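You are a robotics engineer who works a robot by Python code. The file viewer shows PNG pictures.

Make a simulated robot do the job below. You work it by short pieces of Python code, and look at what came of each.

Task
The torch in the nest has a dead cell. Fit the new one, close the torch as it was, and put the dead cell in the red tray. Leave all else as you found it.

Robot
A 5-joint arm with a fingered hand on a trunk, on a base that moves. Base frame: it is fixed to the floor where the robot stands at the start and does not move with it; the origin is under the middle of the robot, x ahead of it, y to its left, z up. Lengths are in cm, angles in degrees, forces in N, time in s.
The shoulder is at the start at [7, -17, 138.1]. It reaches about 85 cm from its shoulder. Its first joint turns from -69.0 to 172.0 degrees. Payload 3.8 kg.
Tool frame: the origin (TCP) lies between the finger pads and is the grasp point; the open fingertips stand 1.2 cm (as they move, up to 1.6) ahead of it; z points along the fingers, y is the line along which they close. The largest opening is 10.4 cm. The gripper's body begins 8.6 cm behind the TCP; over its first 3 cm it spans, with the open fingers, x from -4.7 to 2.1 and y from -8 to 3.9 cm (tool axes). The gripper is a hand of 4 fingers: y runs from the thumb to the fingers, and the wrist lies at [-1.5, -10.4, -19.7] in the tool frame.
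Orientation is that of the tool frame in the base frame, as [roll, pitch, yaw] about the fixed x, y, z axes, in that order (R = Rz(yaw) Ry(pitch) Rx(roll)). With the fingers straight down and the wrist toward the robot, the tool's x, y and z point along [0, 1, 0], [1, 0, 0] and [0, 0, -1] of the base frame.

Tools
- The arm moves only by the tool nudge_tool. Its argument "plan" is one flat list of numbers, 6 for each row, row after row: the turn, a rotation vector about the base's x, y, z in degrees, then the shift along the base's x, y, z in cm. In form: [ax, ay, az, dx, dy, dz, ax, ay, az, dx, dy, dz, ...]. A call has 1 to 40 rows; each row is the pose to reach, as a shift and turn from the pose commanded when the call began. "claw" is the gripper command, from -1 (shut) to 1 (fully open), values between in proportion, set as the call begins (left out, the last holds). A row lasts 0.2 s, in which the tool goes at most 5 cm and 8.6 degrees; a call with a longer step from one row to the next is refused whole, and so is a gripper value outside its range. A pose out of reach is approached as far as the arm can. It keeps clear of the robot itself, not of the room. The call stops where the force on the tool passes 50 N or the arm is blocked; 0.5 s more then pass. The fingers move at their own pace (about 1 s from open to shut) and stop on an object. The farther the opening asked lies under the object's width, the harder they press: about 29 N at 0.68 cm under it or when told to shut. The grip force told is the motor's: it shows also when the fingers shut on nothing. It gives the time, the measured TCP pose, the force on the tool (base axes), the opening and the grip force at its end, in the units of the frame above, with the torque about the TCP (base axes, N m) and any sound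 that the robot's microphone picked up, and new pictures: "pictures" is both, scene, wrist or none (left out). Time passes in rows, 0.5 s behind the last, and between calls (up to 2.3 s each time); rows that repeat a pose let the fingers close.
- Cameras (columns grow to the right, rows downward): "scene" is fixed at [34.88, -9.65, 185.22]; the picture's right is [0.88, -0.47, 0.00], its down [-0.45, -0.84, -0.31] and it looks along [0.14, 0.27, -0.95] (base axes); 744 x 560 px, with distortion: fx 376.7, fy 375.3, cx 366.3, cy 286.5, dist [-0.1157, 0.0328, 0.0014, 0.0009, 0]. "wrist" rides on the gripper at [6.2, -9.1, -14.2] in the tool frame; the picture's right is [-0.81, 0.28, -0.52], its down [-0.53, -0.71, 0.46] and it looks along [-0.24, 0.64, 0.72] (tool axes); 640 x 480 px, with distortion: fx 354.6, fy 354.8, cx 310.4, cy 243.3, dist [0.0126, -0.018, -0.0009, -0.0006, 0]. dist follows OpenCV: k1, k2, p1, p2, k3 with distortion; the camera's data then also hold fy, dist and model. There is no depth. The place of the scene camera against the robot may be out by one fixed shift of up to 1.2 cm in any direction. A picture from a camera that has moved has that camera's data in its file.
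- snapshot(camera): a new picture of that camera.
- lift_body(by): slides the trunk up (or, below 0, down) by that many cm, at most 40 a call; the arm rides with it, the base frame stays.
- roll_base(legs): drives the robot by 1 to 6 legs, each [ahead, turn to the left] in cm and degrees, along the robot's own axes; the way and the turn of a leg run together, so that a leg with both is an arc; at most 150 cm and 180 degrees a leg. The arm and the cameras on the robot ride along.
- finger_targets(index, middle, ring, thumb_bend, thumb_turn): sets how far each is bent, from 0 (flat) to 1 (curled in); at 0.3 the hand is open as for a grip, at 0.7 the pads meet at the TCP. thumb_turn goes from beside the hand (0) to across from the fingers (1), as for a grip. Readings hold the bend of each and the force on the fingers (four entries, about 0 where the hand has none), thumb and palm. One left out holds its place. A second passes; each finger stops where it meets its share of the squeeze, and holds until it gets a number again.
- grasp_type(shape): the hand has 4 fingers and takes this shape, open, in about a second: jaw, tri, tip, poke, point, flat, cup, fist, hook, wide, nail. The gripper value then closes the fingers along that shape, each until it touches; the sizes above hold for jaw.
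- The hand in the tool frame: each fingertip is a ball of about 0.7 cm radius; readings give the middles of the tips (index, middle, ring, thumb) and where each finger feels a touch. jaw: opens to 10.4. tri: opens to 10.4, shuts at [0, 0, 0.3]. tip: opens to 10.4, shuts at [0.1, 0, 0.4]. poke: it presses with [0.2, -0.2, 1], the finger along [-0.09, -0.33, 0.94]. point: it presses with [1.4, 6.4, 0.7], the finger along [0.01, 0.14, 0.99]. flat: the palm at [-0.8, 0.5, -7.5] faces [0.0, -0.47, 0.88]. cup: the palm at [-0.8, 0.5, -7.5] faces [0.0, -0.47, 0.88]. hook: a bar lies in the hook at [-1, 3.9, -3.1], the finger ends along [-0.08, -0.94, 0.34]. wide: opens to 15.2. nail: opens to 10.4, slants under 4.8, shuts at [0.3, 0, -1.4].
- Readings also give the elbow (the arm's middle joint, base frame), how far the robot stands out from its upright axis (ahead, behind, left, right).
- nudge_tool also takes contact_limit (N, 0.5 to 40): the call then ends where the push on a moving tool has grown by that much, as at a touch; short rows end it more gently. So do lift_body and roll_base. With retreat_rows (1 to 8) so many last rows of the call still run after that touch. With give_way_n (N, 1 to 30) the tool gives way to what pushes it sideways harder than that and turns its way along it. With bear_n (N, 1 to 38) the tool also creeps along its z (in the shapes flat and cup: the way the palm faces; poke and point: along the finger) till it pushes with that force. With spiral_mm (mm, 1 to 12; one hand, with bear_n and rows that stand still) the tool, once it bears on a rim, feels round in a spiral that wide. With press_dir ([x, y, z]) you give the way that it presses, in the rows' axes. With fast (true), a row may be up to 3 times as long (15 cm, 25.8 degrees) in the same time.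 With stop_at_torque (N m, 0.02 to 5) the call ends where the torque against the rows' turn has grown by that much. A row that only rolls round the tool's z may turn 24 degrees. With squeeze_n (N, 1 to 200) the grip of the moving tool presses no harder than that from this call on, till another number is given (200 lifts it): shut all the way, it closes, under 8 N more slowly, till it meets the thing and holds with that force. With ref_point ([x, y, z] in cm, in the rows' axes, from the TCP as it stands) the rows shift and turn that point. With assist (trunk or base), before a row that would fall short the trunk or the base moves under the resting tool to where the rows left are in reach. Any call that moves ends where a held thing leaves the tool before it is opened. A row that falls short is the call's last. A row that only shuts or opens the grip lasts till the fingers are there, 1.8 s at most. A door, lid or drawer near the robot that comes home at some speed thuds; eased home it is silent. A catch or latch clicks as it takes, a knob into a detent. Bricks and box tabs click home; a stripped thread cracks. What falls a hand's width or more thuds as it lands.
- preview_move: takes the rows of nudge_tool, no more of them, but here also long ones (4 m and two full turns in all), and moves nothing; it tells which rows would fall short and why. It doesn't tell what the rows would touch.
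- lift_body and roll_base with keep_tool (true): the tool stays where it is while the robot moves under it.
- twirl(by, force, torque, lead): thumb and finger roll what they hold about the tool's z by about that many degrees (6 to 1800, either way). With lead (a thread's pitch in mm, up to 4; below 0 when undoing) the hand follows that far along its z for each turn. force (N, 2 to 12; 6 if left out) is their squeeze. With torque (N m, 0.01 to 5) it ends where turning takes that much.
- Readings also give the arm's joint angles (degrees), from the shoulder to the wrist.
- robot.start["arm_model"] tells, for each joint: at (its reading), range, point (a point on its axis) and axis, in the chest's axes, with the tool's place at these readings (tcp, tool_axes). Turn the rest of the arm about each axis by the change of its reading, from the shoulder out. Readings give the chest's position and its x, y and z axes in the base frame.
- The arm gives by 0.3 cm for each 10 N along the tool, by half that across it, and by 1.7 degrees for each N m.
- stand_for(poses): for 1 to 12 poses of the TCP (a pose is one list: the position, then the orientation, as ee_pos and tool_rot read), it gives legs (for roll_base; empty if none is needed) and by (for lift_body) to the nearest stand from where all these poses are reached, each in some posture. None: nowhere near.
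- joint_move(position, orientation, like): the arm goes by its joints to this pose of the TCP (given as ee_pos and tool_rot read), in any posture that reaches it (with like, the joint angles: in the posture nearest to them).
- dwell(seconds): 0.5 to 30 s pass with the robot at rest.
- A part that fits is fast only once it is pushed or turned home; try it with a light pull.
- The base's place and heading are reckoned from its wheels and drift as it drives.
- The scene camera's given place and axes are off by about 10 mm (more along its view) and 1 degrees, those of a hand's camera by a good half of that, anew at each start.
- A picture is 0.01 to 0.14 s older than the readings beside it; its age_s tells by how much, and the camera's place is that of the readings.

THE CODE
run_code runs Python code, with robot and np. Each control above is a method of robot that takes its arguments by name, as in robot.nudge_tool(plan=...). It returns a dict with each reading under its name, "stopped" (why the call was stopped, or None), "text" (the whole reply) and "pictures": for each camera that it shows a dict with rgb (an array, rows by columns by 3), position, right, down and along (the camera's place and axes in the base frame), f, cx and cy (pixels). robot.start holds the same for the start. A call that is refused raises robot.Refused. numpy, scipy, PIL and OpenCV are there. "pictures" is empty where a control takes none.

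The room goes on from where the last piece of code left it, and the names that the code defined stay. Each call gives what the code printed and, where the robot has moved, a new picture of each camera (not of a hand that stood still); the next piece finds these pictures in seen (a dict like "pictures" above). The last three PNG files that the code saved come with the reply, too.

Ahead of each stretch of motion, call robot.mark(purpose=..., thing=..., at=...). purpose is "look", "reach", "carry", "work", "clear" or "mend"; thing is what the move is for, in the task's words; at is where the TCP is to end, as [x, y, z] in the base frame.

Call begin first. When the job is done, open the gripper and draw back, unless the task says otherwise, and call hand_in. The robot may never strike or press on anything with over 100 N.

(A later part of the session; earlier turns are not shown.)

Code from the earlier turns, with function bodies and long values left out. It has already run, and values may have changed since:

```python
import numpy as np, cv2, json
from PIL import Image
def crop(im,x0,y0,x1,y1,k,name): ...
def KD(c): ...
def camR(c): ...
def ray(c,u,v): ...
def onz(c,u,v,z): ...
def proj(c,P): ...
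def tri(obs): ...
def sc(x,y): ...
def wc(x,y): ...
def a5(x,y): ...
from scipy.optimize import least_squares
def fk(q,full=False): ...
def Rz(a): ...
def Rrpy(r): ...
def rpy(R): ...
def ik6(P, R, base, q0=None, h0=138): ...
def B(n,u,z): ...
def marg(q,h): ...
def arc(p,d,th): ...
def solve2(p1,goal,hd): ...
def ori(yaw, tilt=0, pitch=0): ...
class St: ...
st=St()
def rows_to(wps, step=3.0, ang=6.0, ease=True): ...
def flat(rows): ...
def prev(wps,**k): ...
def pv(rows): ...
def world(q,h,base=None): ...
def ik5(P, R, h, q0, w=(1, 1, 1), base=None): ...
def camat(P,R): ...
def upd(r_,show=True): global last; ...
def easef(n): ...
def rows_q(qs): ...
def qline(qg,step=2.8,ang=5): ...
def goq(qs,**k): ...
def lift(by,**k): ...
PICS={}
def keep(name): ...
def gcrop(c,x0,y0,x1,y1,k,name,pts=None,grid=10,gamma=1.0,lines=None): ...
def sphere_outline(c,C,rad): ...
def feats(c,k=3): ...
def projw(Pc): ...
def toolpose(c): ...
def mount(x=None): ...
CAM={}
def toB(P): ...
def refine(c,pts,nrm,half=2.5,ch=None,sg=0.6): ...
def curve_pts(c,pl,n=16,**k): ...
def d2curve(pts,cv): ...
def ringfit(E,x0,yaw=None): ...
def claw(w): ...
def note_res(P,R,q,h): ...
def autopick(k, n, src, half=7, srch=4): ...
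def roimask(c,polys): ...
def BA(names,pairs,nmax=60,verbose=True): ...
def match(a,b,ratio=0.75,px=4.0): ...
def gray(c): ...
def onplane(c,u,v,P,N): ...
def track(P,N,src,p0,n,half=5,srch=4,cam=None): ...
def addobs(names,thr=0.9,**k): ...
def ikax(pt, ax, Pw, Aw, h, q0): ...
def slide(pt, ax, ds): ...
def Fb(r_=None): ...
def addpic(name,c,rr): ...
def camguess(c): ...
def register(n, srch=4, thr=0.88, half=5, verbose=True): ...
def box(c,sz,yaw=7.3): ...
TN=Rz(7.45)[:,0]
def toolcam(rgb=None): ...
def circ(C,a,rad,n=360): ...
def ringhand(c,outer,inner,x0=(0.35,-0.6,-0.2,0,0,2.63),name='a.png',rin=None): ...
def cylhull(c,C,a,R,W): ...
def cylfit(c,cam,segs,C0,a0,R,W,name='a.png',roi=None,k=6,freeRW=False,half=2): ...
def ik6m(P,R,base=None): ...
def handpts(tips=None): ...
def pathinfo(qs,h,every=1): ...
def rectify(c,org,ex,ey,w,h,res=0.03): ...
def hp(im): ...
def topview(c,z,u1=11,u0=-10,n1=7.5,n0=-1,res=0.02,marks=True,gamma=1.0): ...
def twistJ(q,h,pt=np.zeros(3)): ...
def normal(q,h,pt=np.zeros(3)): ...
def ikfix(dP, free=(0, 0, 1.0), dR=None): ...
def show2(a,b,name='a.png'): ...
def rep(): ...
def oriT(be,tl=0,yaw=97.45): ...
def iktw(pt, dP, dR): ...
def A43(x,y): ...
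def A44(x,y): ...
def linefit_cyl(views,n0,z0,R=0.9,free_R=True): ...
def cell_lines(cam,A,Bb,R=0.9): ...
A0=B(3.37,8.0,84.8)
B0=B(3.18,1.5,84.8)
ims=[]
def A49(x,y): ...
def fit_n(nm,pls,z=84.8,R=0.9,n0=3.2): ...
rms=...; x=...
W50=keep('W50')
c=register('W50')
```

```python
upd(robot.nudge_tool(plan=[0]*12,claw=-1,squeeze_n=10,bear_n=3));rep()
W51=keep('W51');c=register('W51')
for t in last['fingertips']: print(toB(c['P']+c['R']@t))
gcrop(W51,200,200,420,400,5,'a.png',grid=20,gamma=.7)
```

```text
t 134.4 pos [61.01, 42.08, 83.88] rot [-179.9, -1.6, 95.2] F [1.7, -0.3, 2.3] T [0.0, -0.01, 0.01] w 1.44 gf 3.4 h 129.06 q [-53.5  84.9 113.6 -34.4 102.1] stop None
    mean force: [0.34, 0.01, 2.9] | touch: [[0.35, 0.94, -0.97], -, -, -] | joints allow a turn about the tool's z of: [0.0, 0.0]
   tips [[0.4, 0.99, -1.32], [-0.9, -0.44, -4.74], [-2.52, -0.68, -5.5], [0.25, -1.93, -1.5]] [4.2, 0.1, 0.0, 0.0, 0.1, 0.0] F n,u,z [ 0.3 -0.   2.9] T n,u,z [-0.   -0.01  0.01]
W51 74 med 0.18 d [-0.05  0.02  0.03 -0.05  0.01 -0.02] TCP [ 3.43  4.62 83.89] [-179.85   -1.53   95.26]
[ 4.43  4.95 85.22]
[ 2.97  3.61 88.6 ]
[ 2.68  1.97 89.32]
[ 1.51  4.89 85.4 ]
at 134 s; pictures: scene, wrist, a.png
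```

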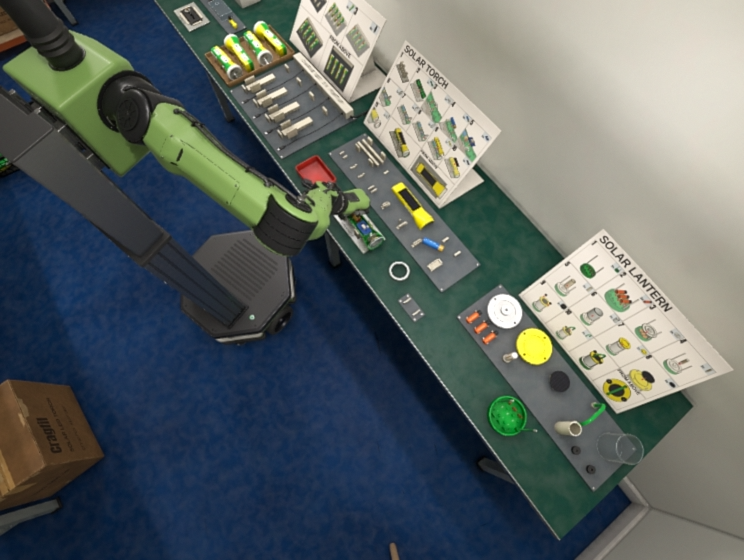

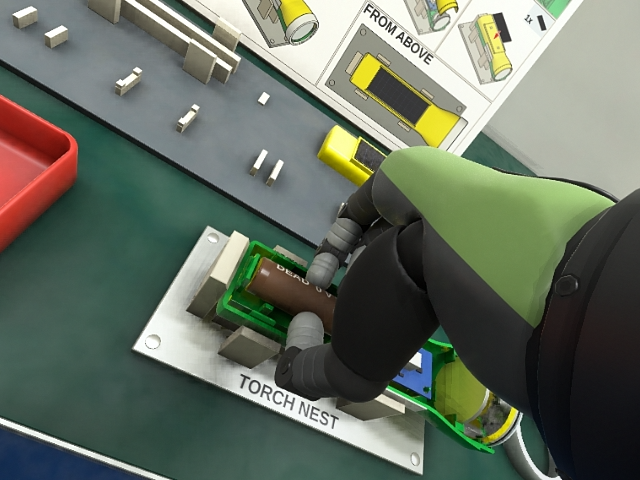

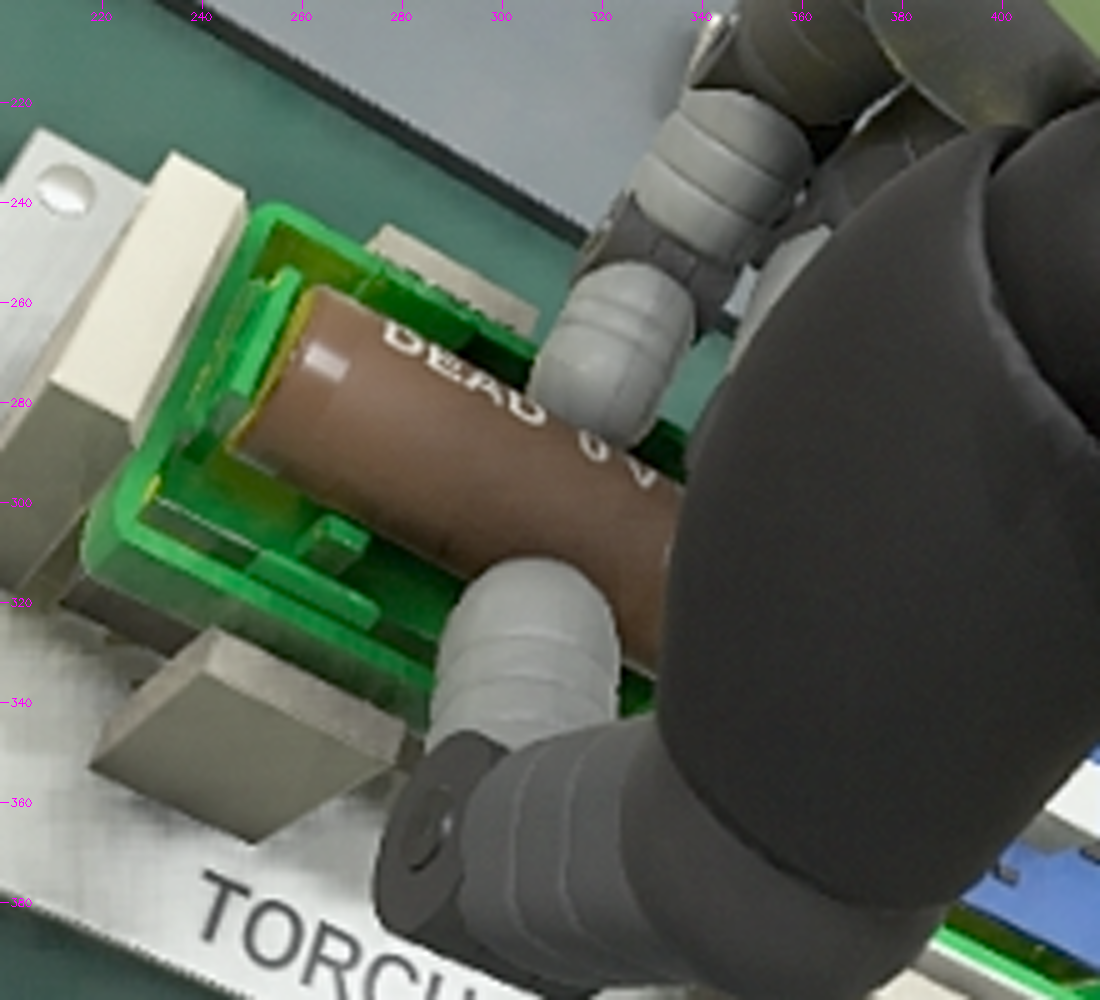

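```python
upd(robot.dwell(seconds=0.5));rep()
W52=keep('W52');c=register('W52')
for t in last['fingertips']: print(toB(c['P']+c['R']@t))
gcrop(W52,200,200,420,400,5,'a.png',grid=20,gamma=.7)
```

```text
t 134.9 pos [60.97, 41.99, 83.83] rot [-179.8, -1.7, 95.4] F [-1.0, 0.7, 1.8] T [0.03, 0.02, 0.03] w 1.16 gf 9.7 h 129.06 q [-53.6  84.9 113.6 -34.3 102. ] stop None
    mean force: [1.19, 0.36, 1.92] | touch: [[-0.03, 0.75, -0.93], -, -, [0.07, -1.05, -0.98]]
   tips [[0.28, 1.23, -1.3], [-0.9, -0.44, -4.97], [-2.49, -0.66, -5.81], [0.32, -1.59, -1.46]] [10.4, 0.0, 0.0, 0.1, 10.4, 0.1] F n,u,z [1.2 0.2 1.9] T n,u,z [0.03 0.02 0.03]
W52 77 med 0.21 d [-0.07  0.    0.05 -0.09  0.02 -0.03] TCP [ 3.31  4.65 83.89] [-179.79   -1.54   95.36]
[ 4.55  4.86 85.19]
[ 2.86  3.63 88.83]
[ 2.6   2.03 89.63]
[ 1.73  4.98 85.36]
at 135 s; pictures: scene, wrist, a.png
```

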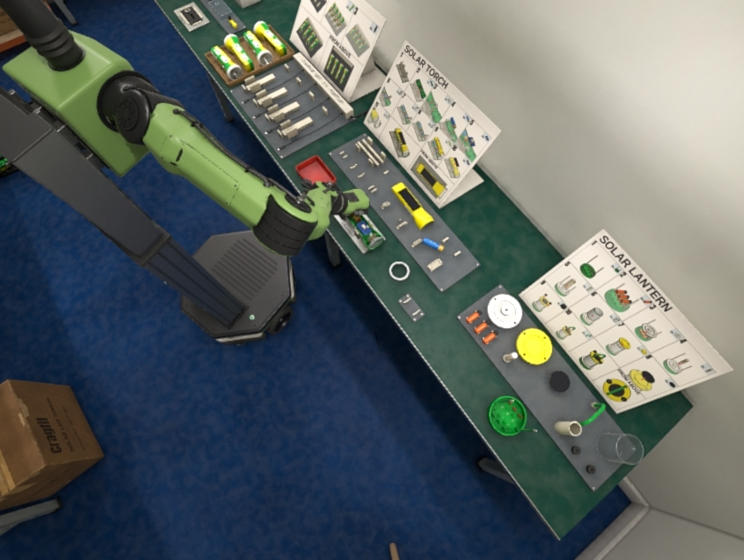

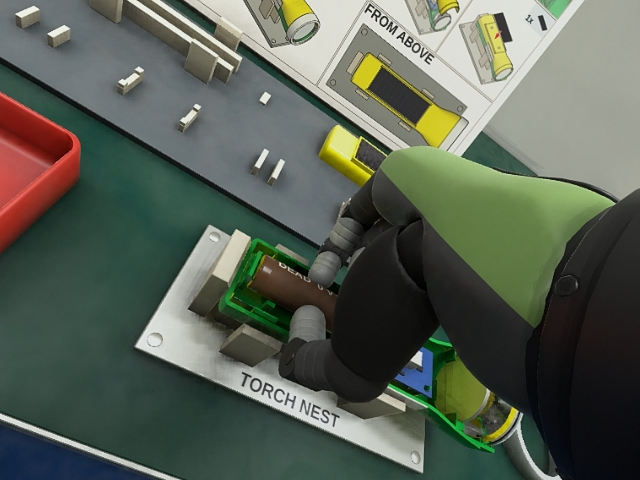

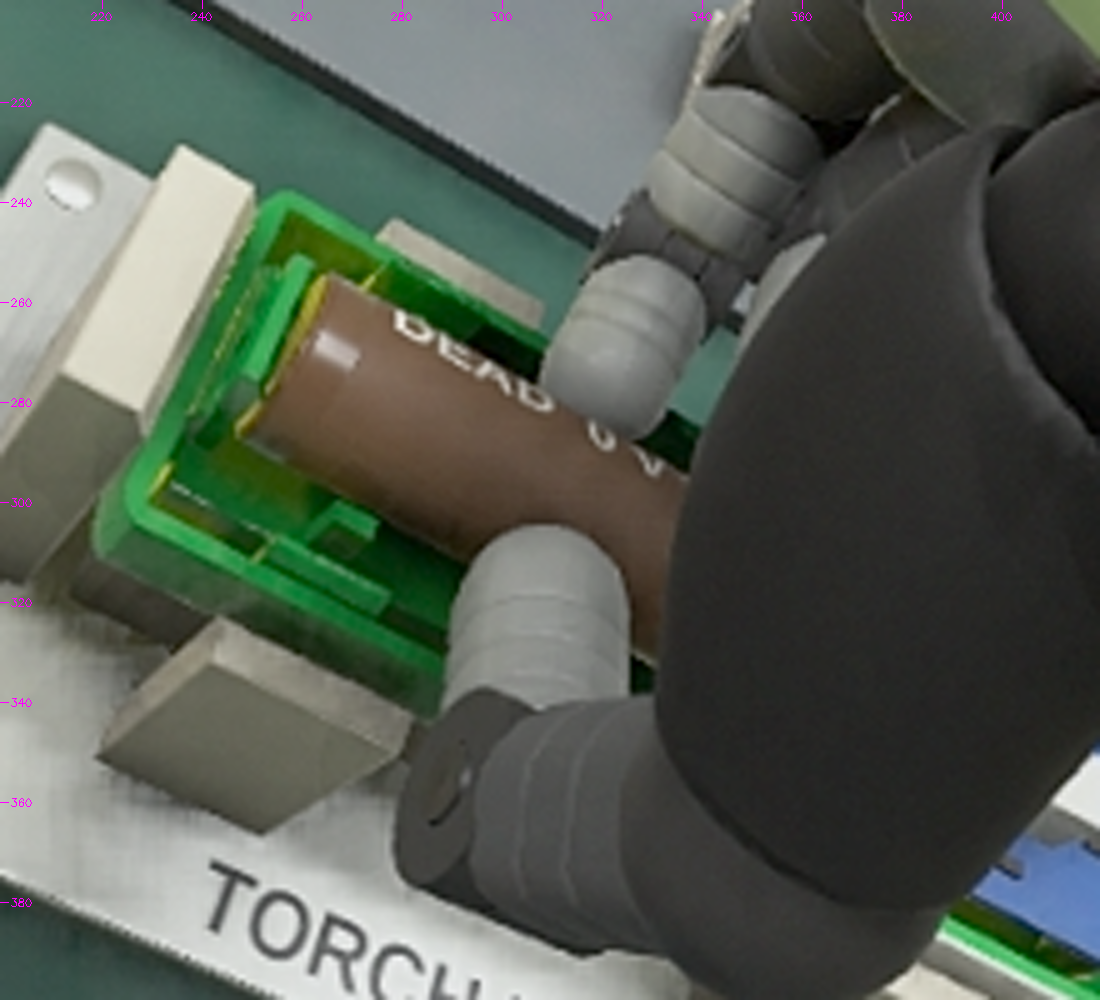

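```python
robot.mark(purpose="carry",thing="dead cell to the red tray",at=[float(x) for x in B(2.3,23.5,81).round(1)])
lift(1.0,contact_limit=8);rep()
W53=keep('W53');c=register('W53')
for t in last['fingertips']: print(toB(c['P']+c['R']@t))
gcrop(W53,200,200,420,400,5,'a.png',grid=20,gamma=.7)
```

```text
t 136.2 pos [61.03, 41.9, 84.85] rot [-179.8, -1.6, 95.3] F [0.2, -0.9, -0.8] T [0.0, 0.02, 0.01] w 1.09 gf 9.9 h 130.25 q [-53.6  85.  113.5 -34.3 102.1] stop None
    touch: [[0.02, 0.81, -0.84], -, -, [0.16, -0.99, -0.98]]
   tips [[0.28, 1.23, -1.3], [-0.86, -0.32, -5.76], [-2.48, -0.47, -6.55], [0.32, -1.59, -1.46]] [9.7, 0.0, 0.0, 0.0, 9.9, 0.1] F n,u,z [ 0.1 -0.9 -0.8] T n,u,z [0.   0.02 0.01]
W53 77 med 0.17 d [-0.07  0.01  0.04 -0.07  0.   -0.04] TCP [ 3.39  4.56 84.84] [-179.78   -1.52   95.29]
[ 4.63  4.77 86.14]
[ 3.06  3.56 90.57]
[ 2.87  1.93 91.32]
[ 1.82  4.89 86.31]
at 136 s; pictures: scene, wrist, a.png
```

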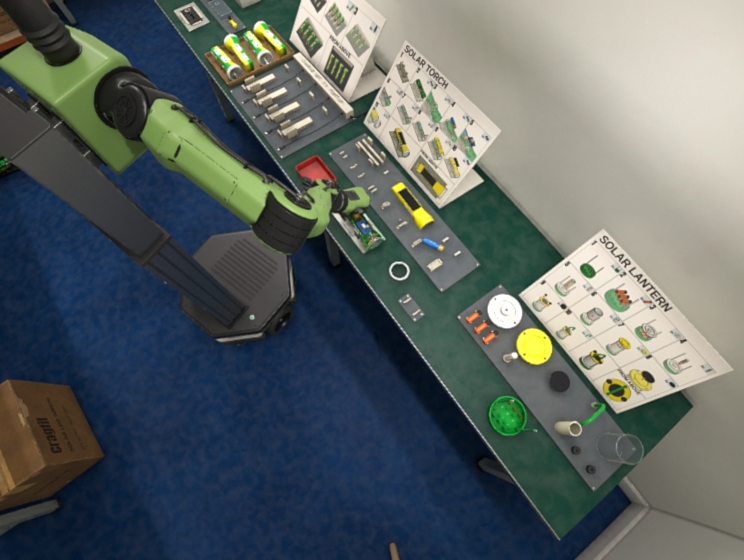

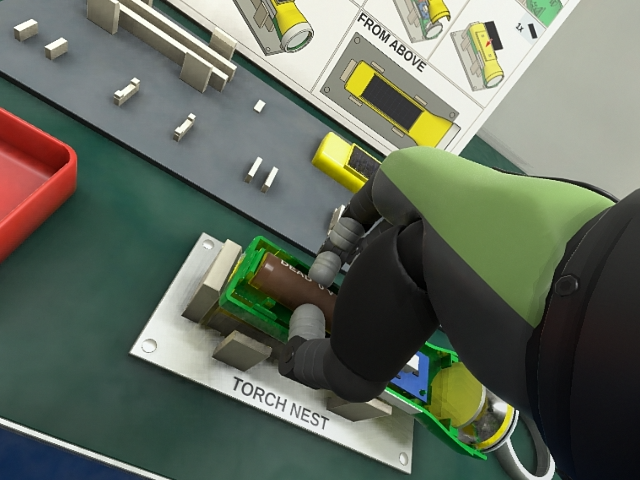

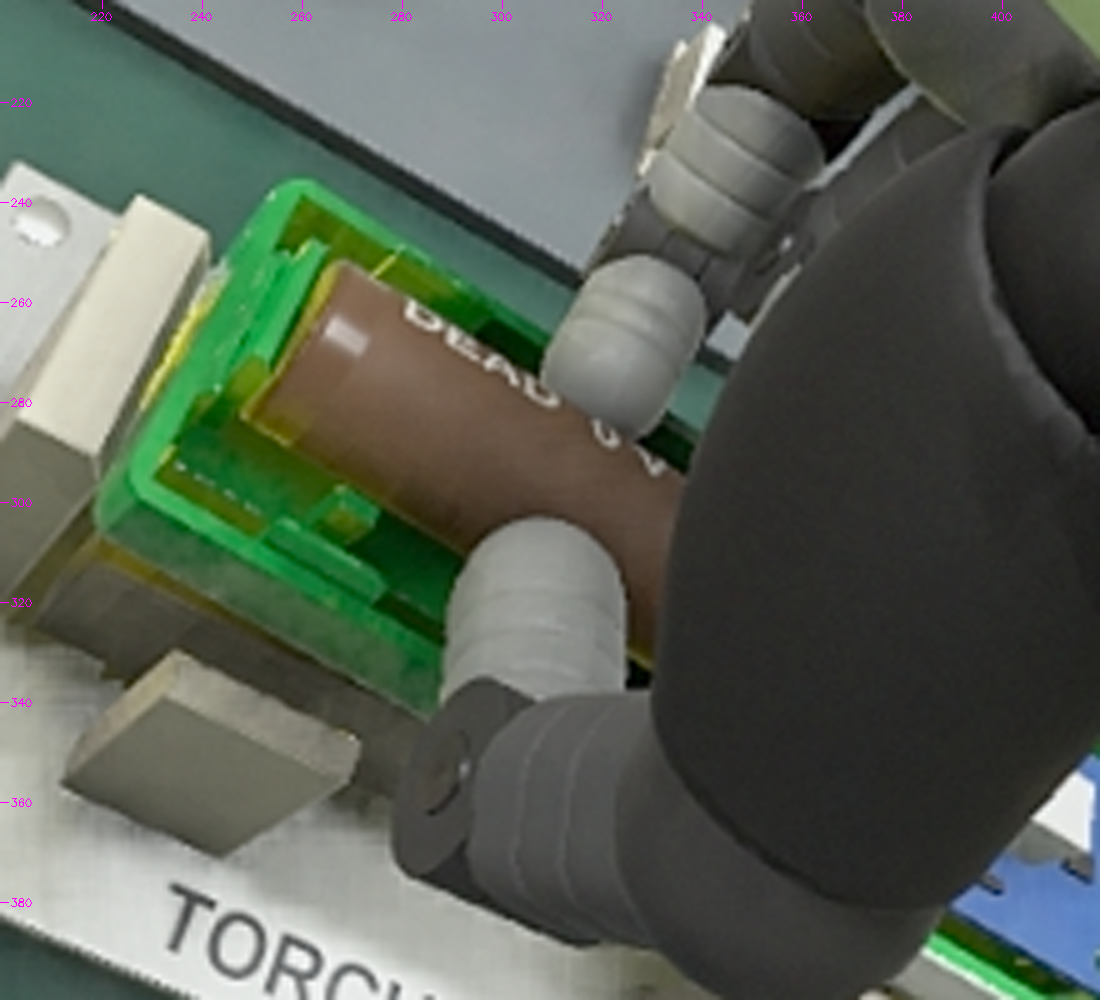

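```python
robot.mark(purpose="work",thing="dead cell, levered out against the rim",at=[float(x) for x in (st.P-[0,0,1.4]).round(1)])
lift(-1.05);rep()
keep('W54');register('W54')
lift(-0.75);rep()
W55=keep('W55');c=register('W55')
for t in last['fingertips']: print(toB(c['P']+c['R']@t))
Image.fromarray(np.hstack([gcrop(PICS['W54'],210,220,370,380,4,None,grid=20,gamma=.7),gcrop(W55,210,220,370,380,4,None,grid=20,gamma=.7)])).save('a.png')
```

```text
t 137.2 pos [60.96, 41.95, 83.85] rot [-180.0, -1.7, 95.3] F [-0.9, 0.5, 1.8] T [0.04, -0.01, 0.04] w 1.13 gf 9.4 h 129.03 q [-53.5  84.8 113.5 -34.2 101.9] stop None
    touch: [[-0.03, 0.8, -0.92], -, -, [0.1, -0.94, -1.02]]
   tips [[0.28, 1.23, -1.3], [-0.86, -0.32, -5.76], [-2.48, -0.47, -6.55], [0.32, -1.59, -1.46]] [11.1, 0.0, 0.1, 0.0, 10.6, 0.0] F n,u,z [-0.8  0.6  1.8] T n,u,z [ 0.04 -0.02  0.04]
W54 78 med 0.23 d [-0.07  0.06  0.03 -0.09  0.09  0.09] TCP [ 3.37  4.61 83.86] [-179.84   -1.58   95.37]
t 138.0 pos [61.04, 41.97, 83.69] rot [179.8, -1.6, 95.2] F [-5.6, -11.8, 32.7] T [0.17, 0.02, 0.01] w 1.39 gf 10.3 h 128.36 q [-53.6  85.9 113.6 -34.5 103.2] stop None
    touch: [[0.07, 1.2, -0.98], -, -, [0.17, -1.49, -0.97]]
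   tips [[0.28, 1.13, -1.59], [-0.86, -0.32, -5.76], [-2.48, -0.47, -6.55], [0.32, -1.59, -1.46]] [34.5, 0.0, 0.1, 0.0, 37.7, 0.0] F n,u,z [ -7.1 -11.   32.7] T n,u,z [ 0.17 -0.    0.01]
W55 77 med 0.21 d [-0.01  0.11  0.01 -0.05 -0.02 -0.1 ] TCP [ 3.44  4.66 83.69] [179.78  -1.55  95.1 ]
[ 4.57  4.86 85.29]
[ 3.06  3.66 89.42]
[ 2.85  2.03 90.16]
[ 1.85  5.   85.15]
at 138 s; pictures: scene, wrist, a.png
```

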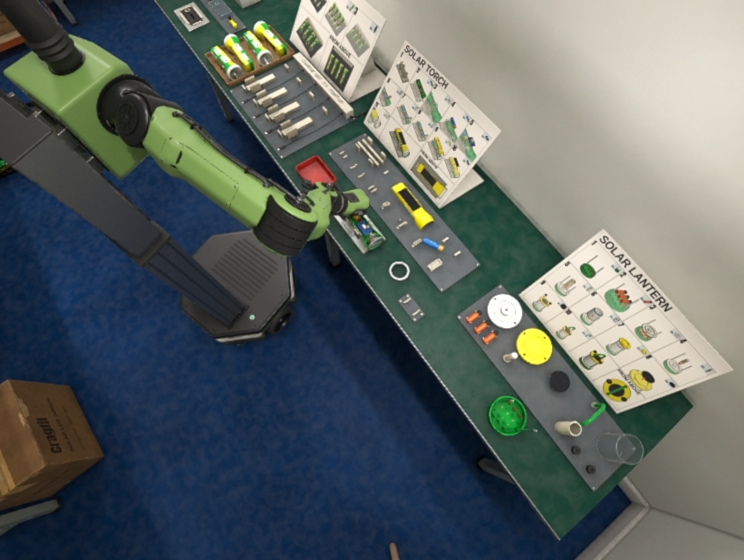

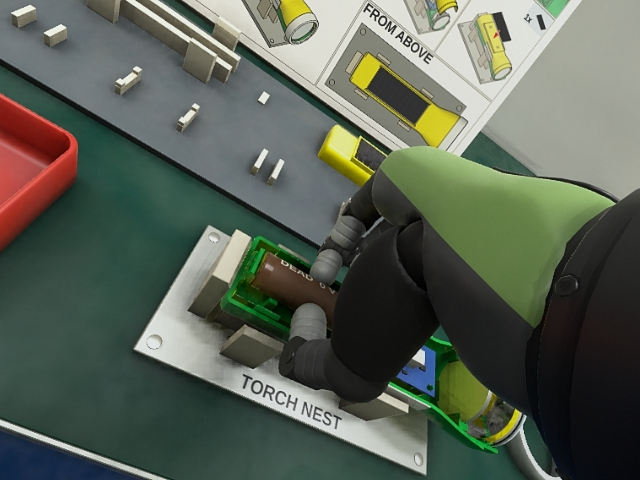

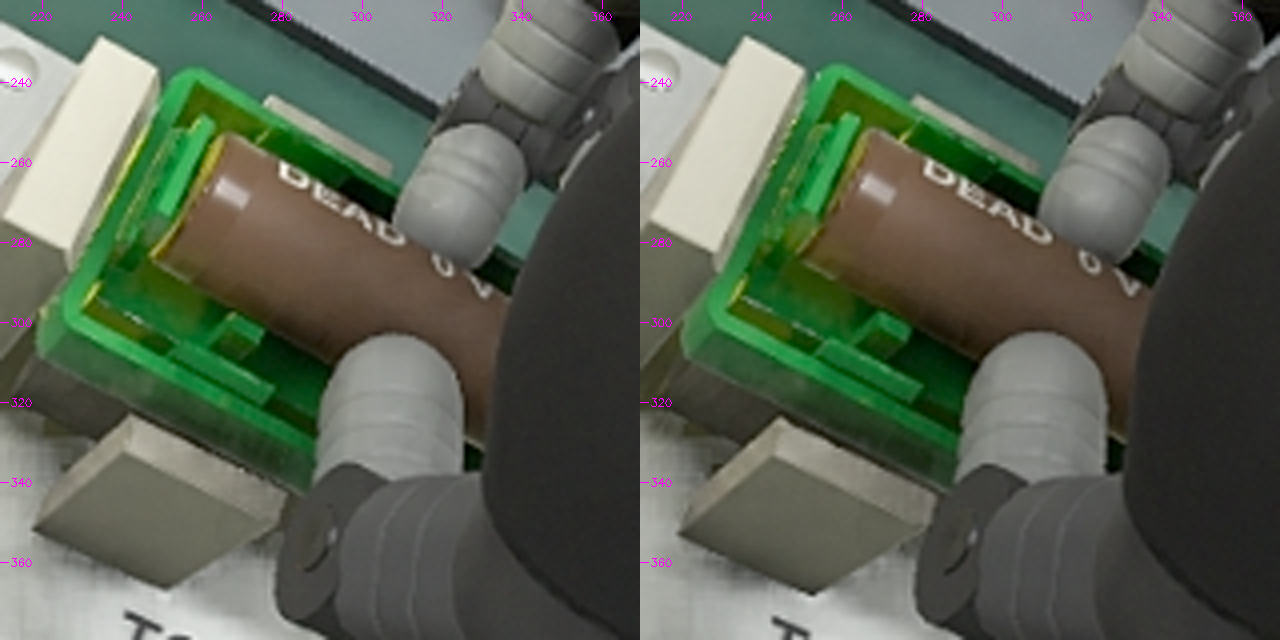

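```python
lift(1.35);rep()
W56=keep('W56');c=register('W56')
for t in last['fingertips']: print(toB(c['P']+c['R']@t))
gcrop(W56,200,200,420,400,5,'a.png',grid=20,gamma=.7)
```

```text
t 138.9 pos [61.03, 41.99, 84.35] rot [-179.9, -1.7, 95.3] F [0.1, -0.4, -0.9] T [0.0, 0.0, -0.03] w 1.1 gf 9.6 h 129.77 q [-53.5  84.7 113.4 -34.1 101.9] stop None
    touch: [[0.14, 0.65, -0.91], -, -, [0.11, -0.9, -1.03]]
   tips [[0.34, 1.22, -1.33], [-0.86, -0.32, -5.76], [-2.48, -0.47, -6.55], [0.32, -1.59, -1.46]] [9.8, 0.1, 0.0, 0.1, 10.8, 0.0] F n,u,z [ 0.  -0.4 -0.9] T n,u,z [ 0.    0.   -0.03]
W56 79 med 0.20 d [-0.12  0.01  0.07 -0.09 -0.05  0.05] TCP [ 3.39  4.62 84.41] [-179.86   -1.63   95.37]
[ 4.62  4.89 85.75]
[ 3.05  3.61 90.15]
[ 2.86  1.97 90.89]
[ 1.81  4.95 85.89]
at 139 s; pictures: scene, wrist, a.png
```

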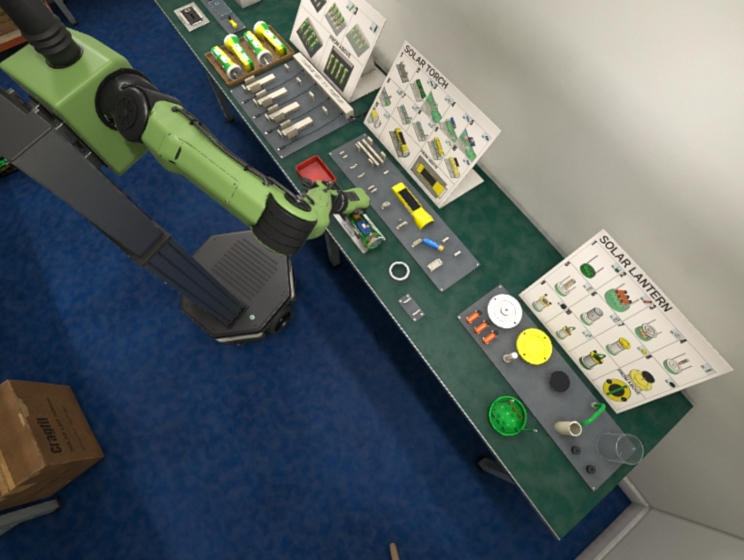

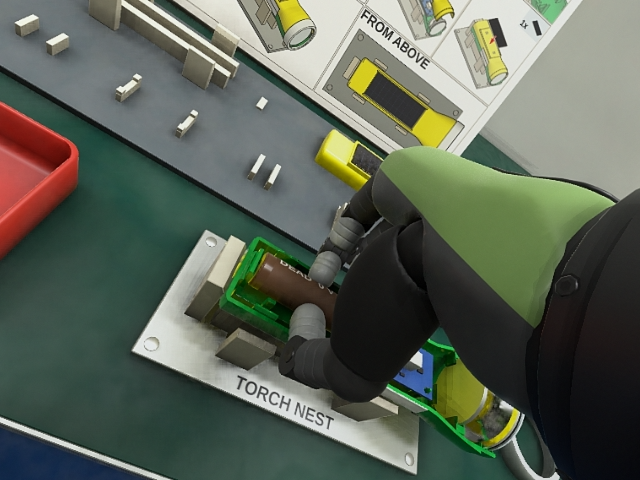

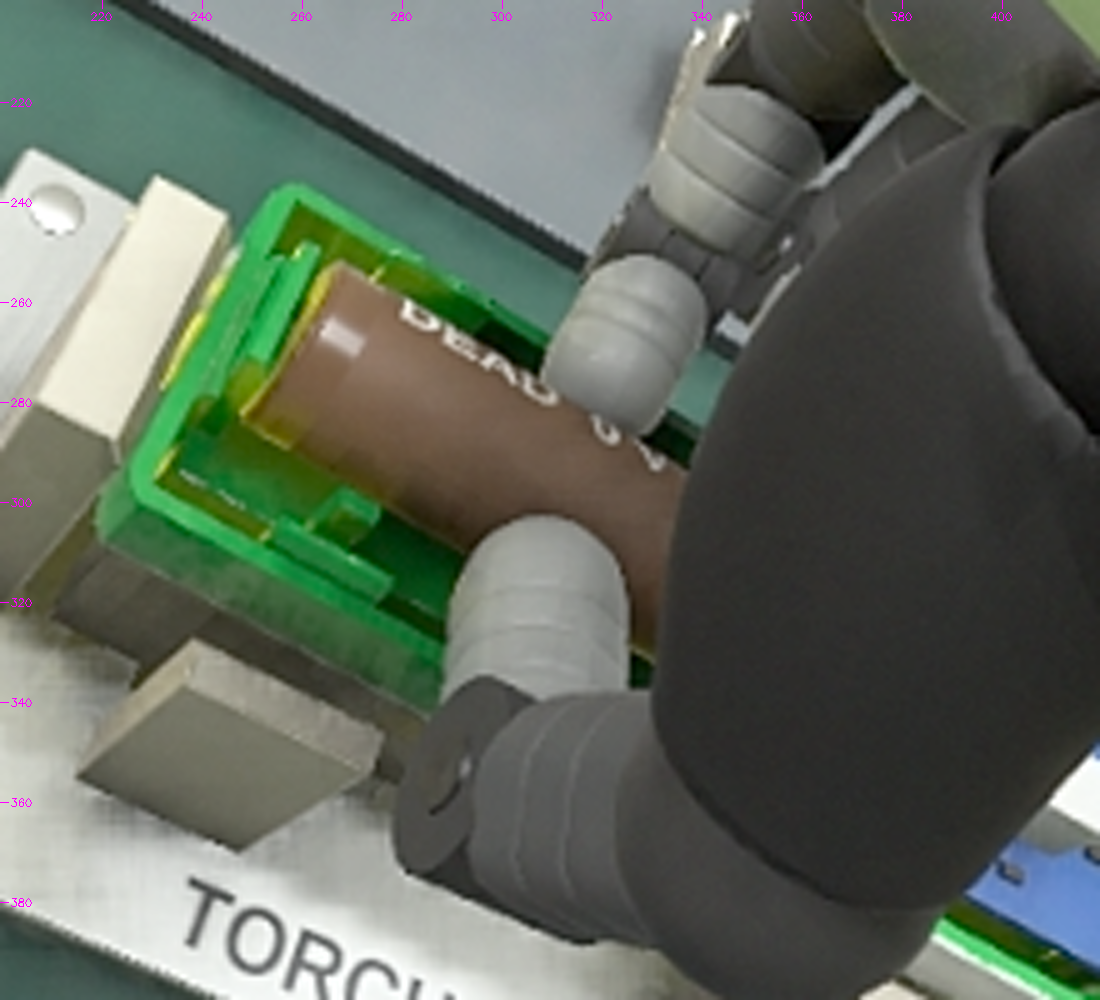

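```python
robot.mark(purpose="work",thing="dead cell, levered out against the nest posts",at=[float(x) for x in (st.P+TN*0.3).round(1)])
lift(-0.45);rep()
sol=[ikfix(TN*d) for d in (0.0,0.1,0.25,0.4,0.55,0.7)];print([round(s[1],2) for s in sol])
goq([s[0] for s in sol],claw=-1,squeeze_n=22);rep()
W57=keep('W57');c=register('W57')
for t in last['fingertips']: print(toB(c['P']+c['R']@t))
gcrop(W57,200,200,420,400,5,'a.png',grid=20,gamma=.7)
```

```text
t 139.6 pos [60.97, 42.02, 84.11] rot [-179.8, -1.7, 95.3] F [1.3, 0.2, 0.1] T [-0.01, 0.0, 0.02] w 1.1 gf 10.1 h 129.38 q [-53.5  84.6 113.4 -34.1 101.8] stop None
    touch: [[0.15, 0.68, -0.93], -, -, [0.07, -0.95, -1.06]]
   tips [[0.34, 1.22, -1.33], [-0.86, -0.32, -5.76], [-2.48, -0.47, -6.55], [0.37, -1.53, -1.42]] [9.8, 0.0, 0.0, 0.1, 10.4, 0.1] F n,u,z [1.3 0.  0.1] T n,u,z [-0.01  0.    0.02]
[np.float64(0.0), np.float64(0.07), np.float64(0.17), np.float64(0.26), np.float64(0.36), np.float64(0.45)]
t 141.0 pos [61.45, 41.97, 84.38] rot [-179.7, -1.7, 95.4] F [-6.2, -2.0, 0.0] T [0.01, 0.01, 0.07] w 0.84 gf 22.7 h 129.27 q [-54.2  87.3 113.3 -33.9 104.6] stop None
    touch: [[0.0, 0.55, -0.79], -, -, [0.19, -1.31, -0.9]] | joints allow a turn about the tool's z of: [0.0, 0.0]
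   tips [[0.4, 1.05, -1.22], [-0.86, -0.32, -5.76], [-2.45, -0.39, -6.61], [0.33, -1.56, -1.36]] [19.8, 0.0, 0.0, 0.0, 30.8, 0.1] F n,u,z [-6.4 -1.2  0. ] T n,u,z [0.01 0.01 0.07]
W57 81 med 0.23 d [-0.03  0.08  0.06 -0.08  0.02 -0.06] TCP [ 3.84  4.62 84.42] [-179.69   -1.57   95.32]
[ 4.9   4.96 85.65]
[ 3.52  3.61 90.16]
[ 3.4   2.   90.96]
[ 2.29  4.96 85.8 ]
at 141 s; pictures: scene, wrist, a.png
```

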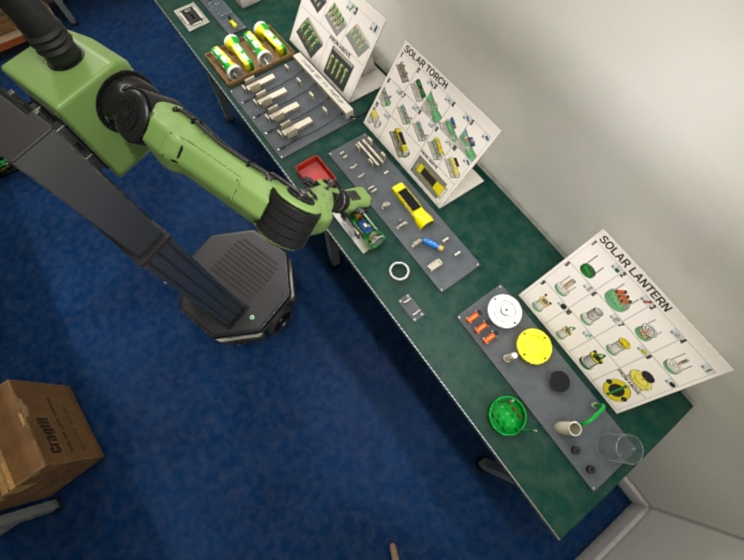

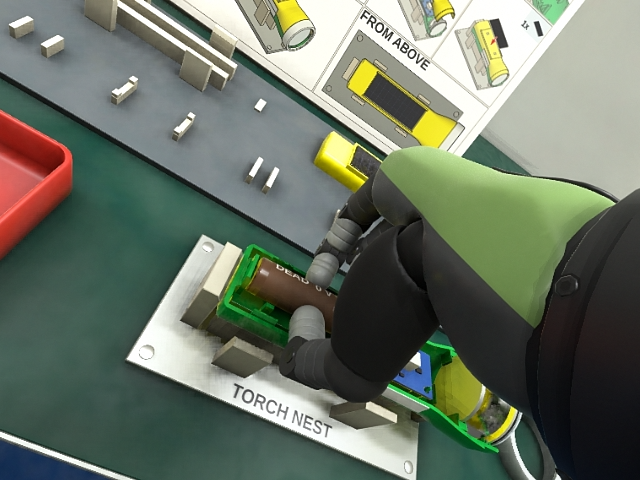

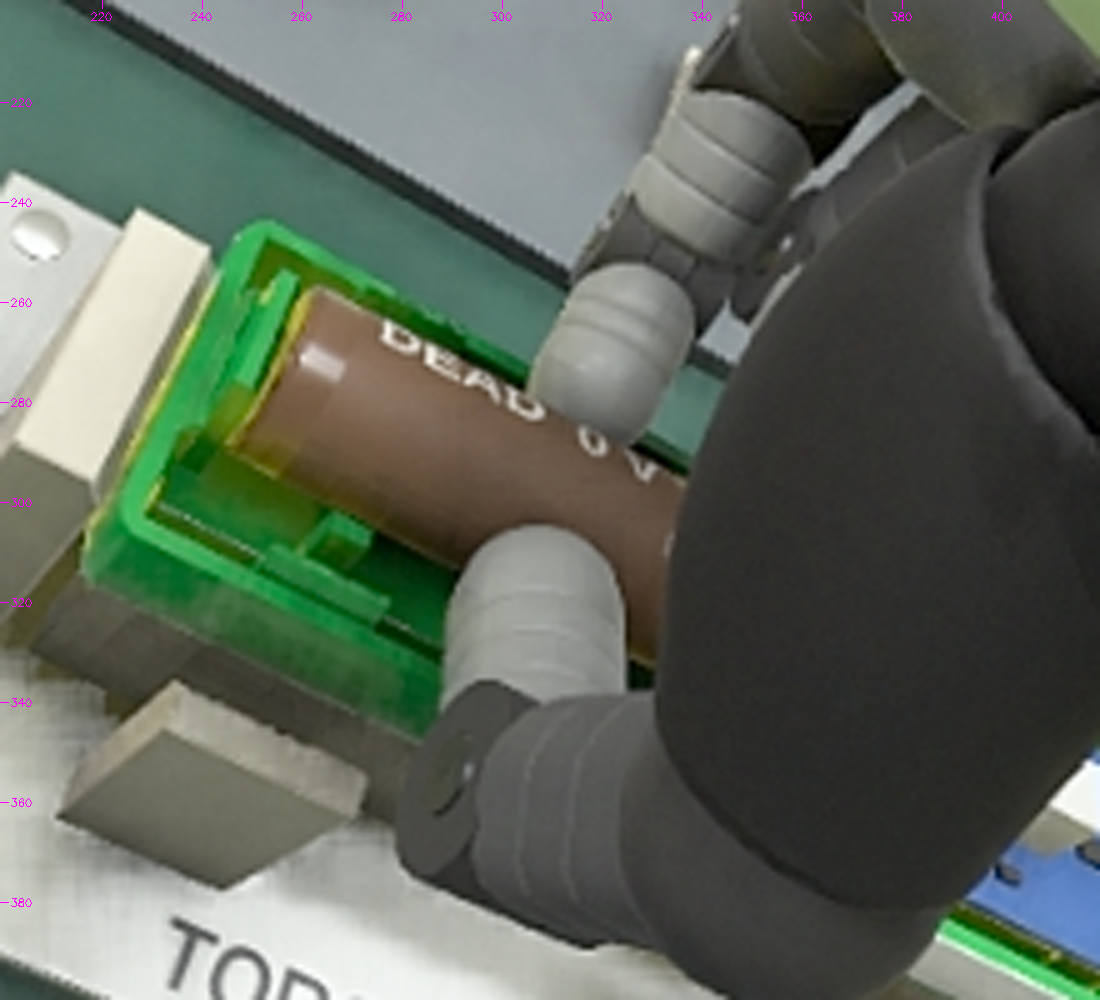

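```python
cpt=np.array([0.1,-0.3,-0.9])
sol=[iktw(cpt,TN*d,TN*d*2.7) for d in (0.12,0.24,0.36,0.48)];print([round(s[1],2) for s in sol])
goq([s[0] for s in sol]);rep()
W58=keep('W58');c=register('W58')
for t in last['fingertips']: print(toB(c['P']+c['R']@t))
gcrop(W58,200,200,420,400,5,'a.png',grid=20,gamma=.7)
```

```text
[np.float64(0.02), np.float64(0.03), np.float64(0.05), np.float64(0.07)]
t 142.4 pos [61.67, 42.06, 84.49] rot [-179.6, -2.9, 95.7] F [-9.5, -2.8, 2.0] T [0.02, 0.08, 0.06] w 0.79 gf 21.9 h 129.44 q [-54.1  87.6 112.2 -31.7 105.4] stop None
    touch: [[-0.04, 0.49, -0.77], -, -, [0.25, -1.33, -0.9]] | joints allow a turn about the tool's z of: [0.0, 0.0]
   tips [[0.32, 0.94, -1.23], [-0.86, -0.32, -5.76], [-2.45, -0.39, -6.61], [0.11, -1.71, -1.33]] [18.7, 0.0, 0.0, 0.0, 35.4, 0.0] F n,u,z [-9.8 -1.5  2. ] T n,u,z [0.03 0.08 0.06]
W58 77 med 0.23 d [-0.01  0.04  0.02 -0.01 -0.01 -0.04] TCP [ 4.08  4.66 84.52] [-179.62   -2.85   95.62]
[ 5.03  4.9  85.76]
[ 3.77  3.53 90.24]
[ 3.67  1.9  91.01]
[ 2.38  4.75 85.87]
at 143 s; pictures: scene, wrist, a.png
```

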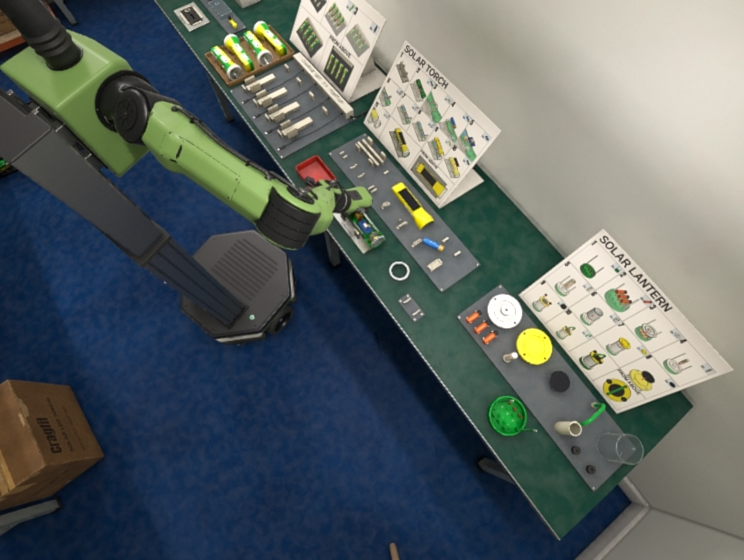

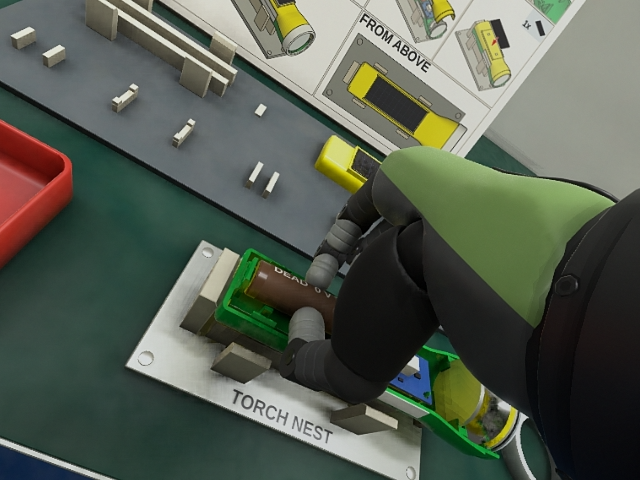

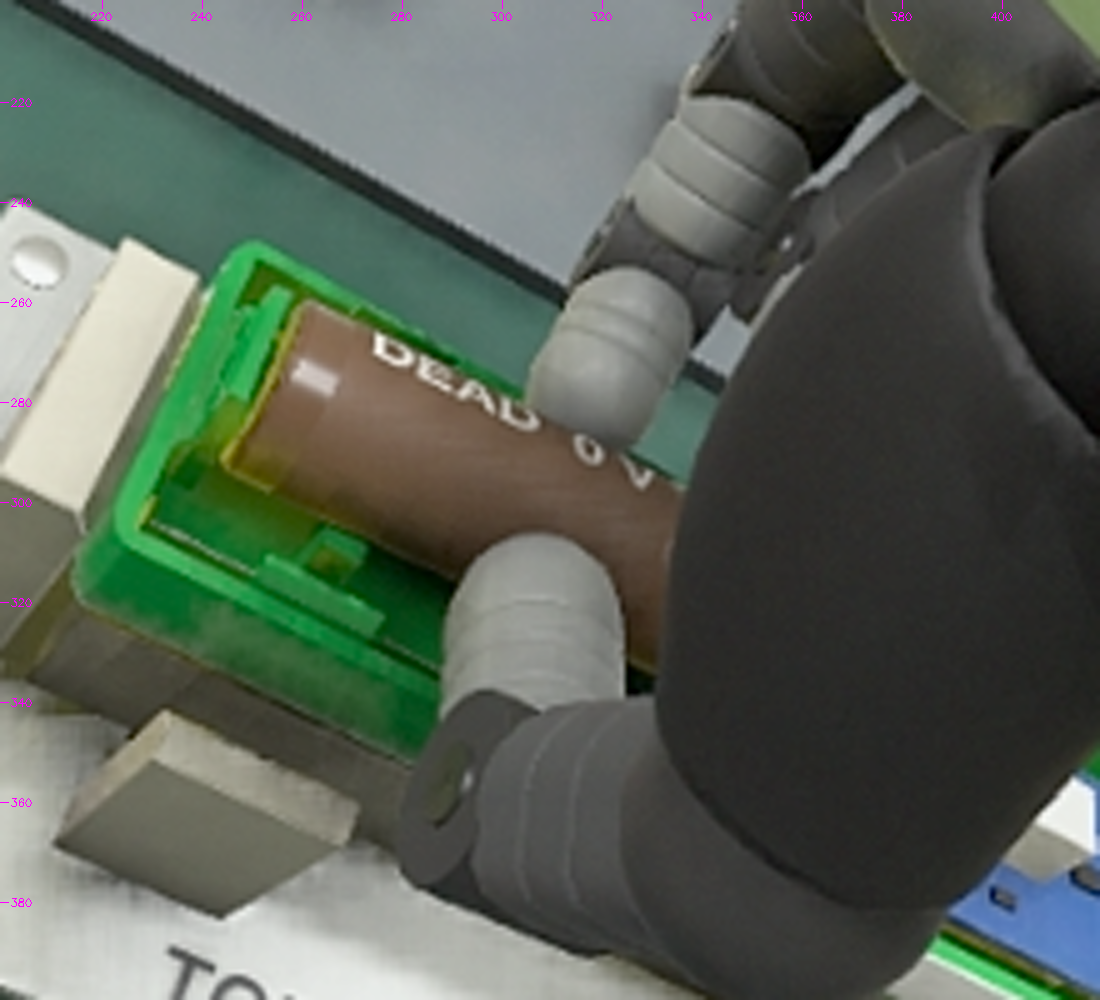

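```python
lift(-0.7);rep()
W59=keep('W59');c=register('W59')
for t in last['fingertips']: print(toB(c['P']+c['R']@t))
gcrop(W59,200,200,420,400,5,'a.png',grid=20,gamma=.7)
```

```text
t 143.3 pos [61.7, 42.23, 84.03] rot [-179.9, -2.8, 95.8] F [-17.8, -10.2, 18.2] T [0.08, 0.05, 0.17] w 0.93 gf 22.1 h 128.52 q [-54.1  88.2 112.4 -31.9 105.9] stop None
    touch: [[0.03, 0.48, -0.91], -, -, [0.26, -1.44, -1.0]]
   tips [[0.38, 1.01, -1.29], [-0.86, -0.32, -5.76], [-2.45, -0.39, -6.61], [0.18, -1.63, -1.35]] [20.5, 0.0, 0.0, 0.0, 48.2, 0.0] F n,u,z [-19.   -7.8  18.2] T n,u,z [0.09 0.04 0.17]
W59 80 med 0.23 d [-0.08 -0.01  0.   -0.04 -0.04 -0.11] TCP [ 4.02  4.75 84.07] [-179.91   -2.74   95.64]
[ 5.04  5.04 85.38]
[ 3.68  3.62 89.79]
[ 3.58  2.   90.56]
[ 2.4   4.9  85.43]
at 143 s; pictures: scene, wrist, a.png
```

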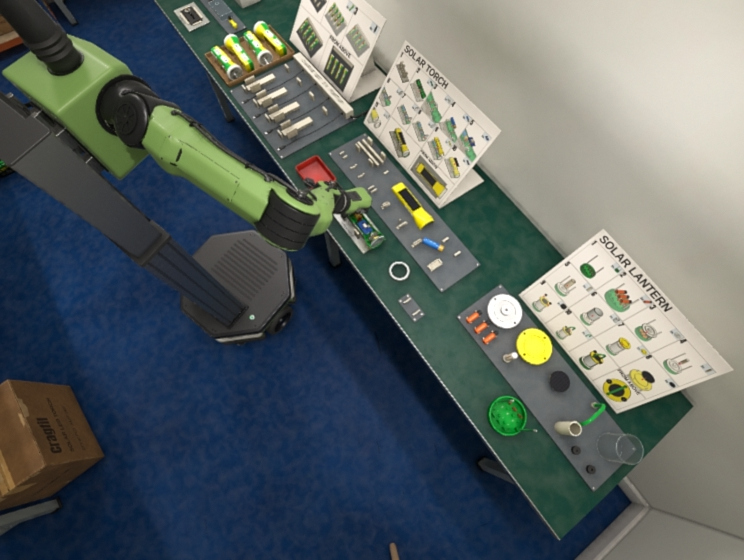

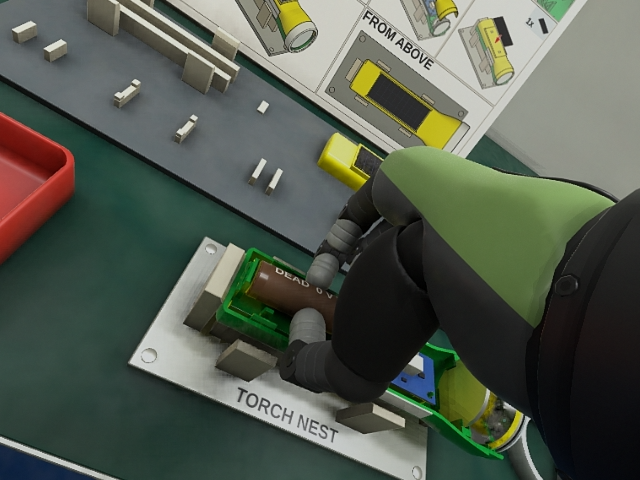

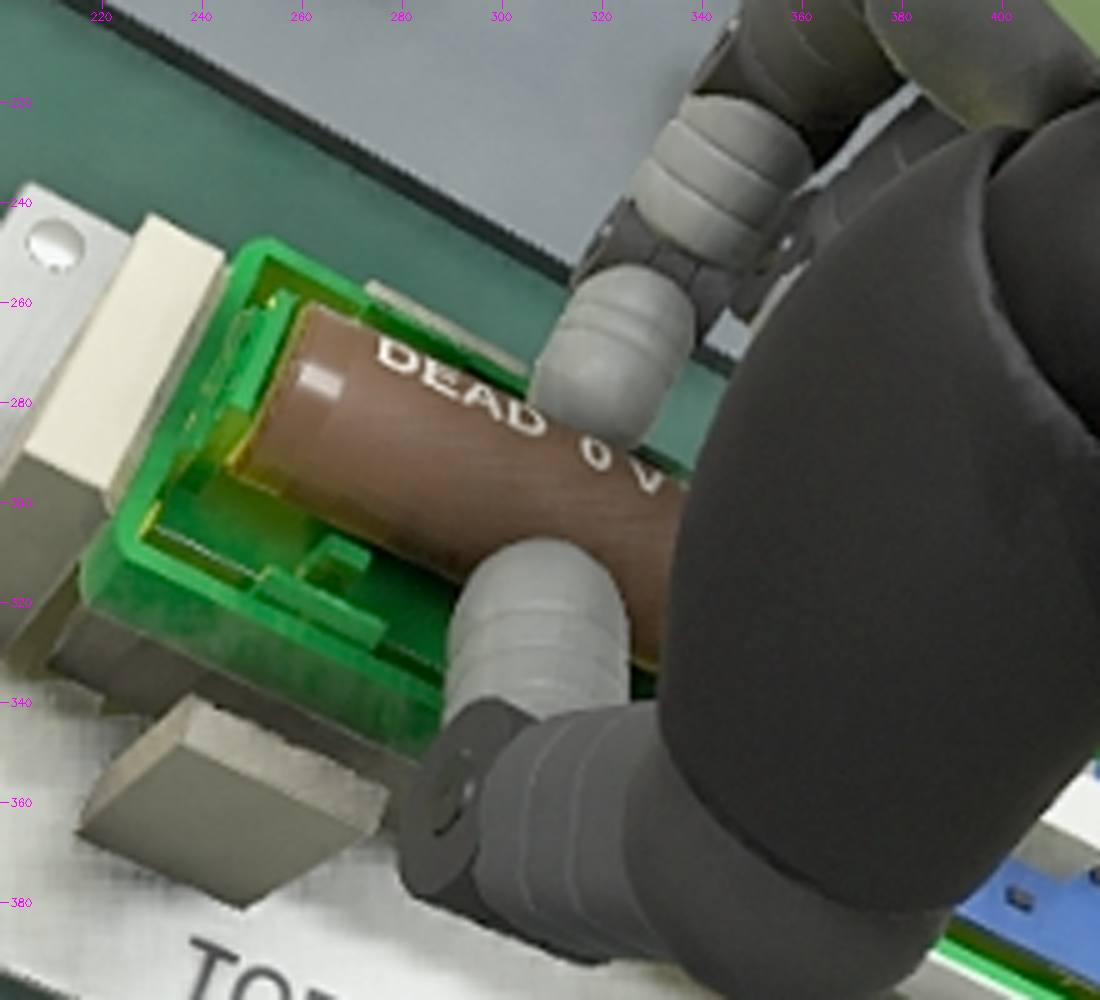

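```python
lift(0.4);rep()
W60=keep('W60');c=register('W60')
gcrop(W60,200,200,420,400,5,'a.png',grid=20,gamma=.7)
```

```text
t 144.1 pos [61.71, 42.22, 84.17] rot [-179.7, -3.0, 95.8] F [-13.4, -6.2, 4.1] T [0.05, -0.02, 0.09] w 0.84 gf 22.0 h 129.04 q [-54.   87.5 112.3 -31.8 105.2] stop None
    touch: [[0.0, 0.49, -0.85], -, -, [0.29, -1.34, -1.01]]
   tips [[0.38, 1.01, -1.29], [-0.86, -0.32, -5.76], [-2.45, -0.39, -6.61], [0.21, -1.7, -1.31]] [18.0, 0.1, 0.0, 0.0, 39.8, 0.1] F n,u,z [-14.1  -4.4   4.1] T n,u,z [ 0.05 -0.03  0.09]
W60 81 med 0.24 d [-0.03  0.02  0.04 -0.06 -0.01 -0.06] TCP [ 4.05  4.74 84.17] [-179.72   -2.88   95.68]
at 144 s; pictures: scene, wrist, a.png
```

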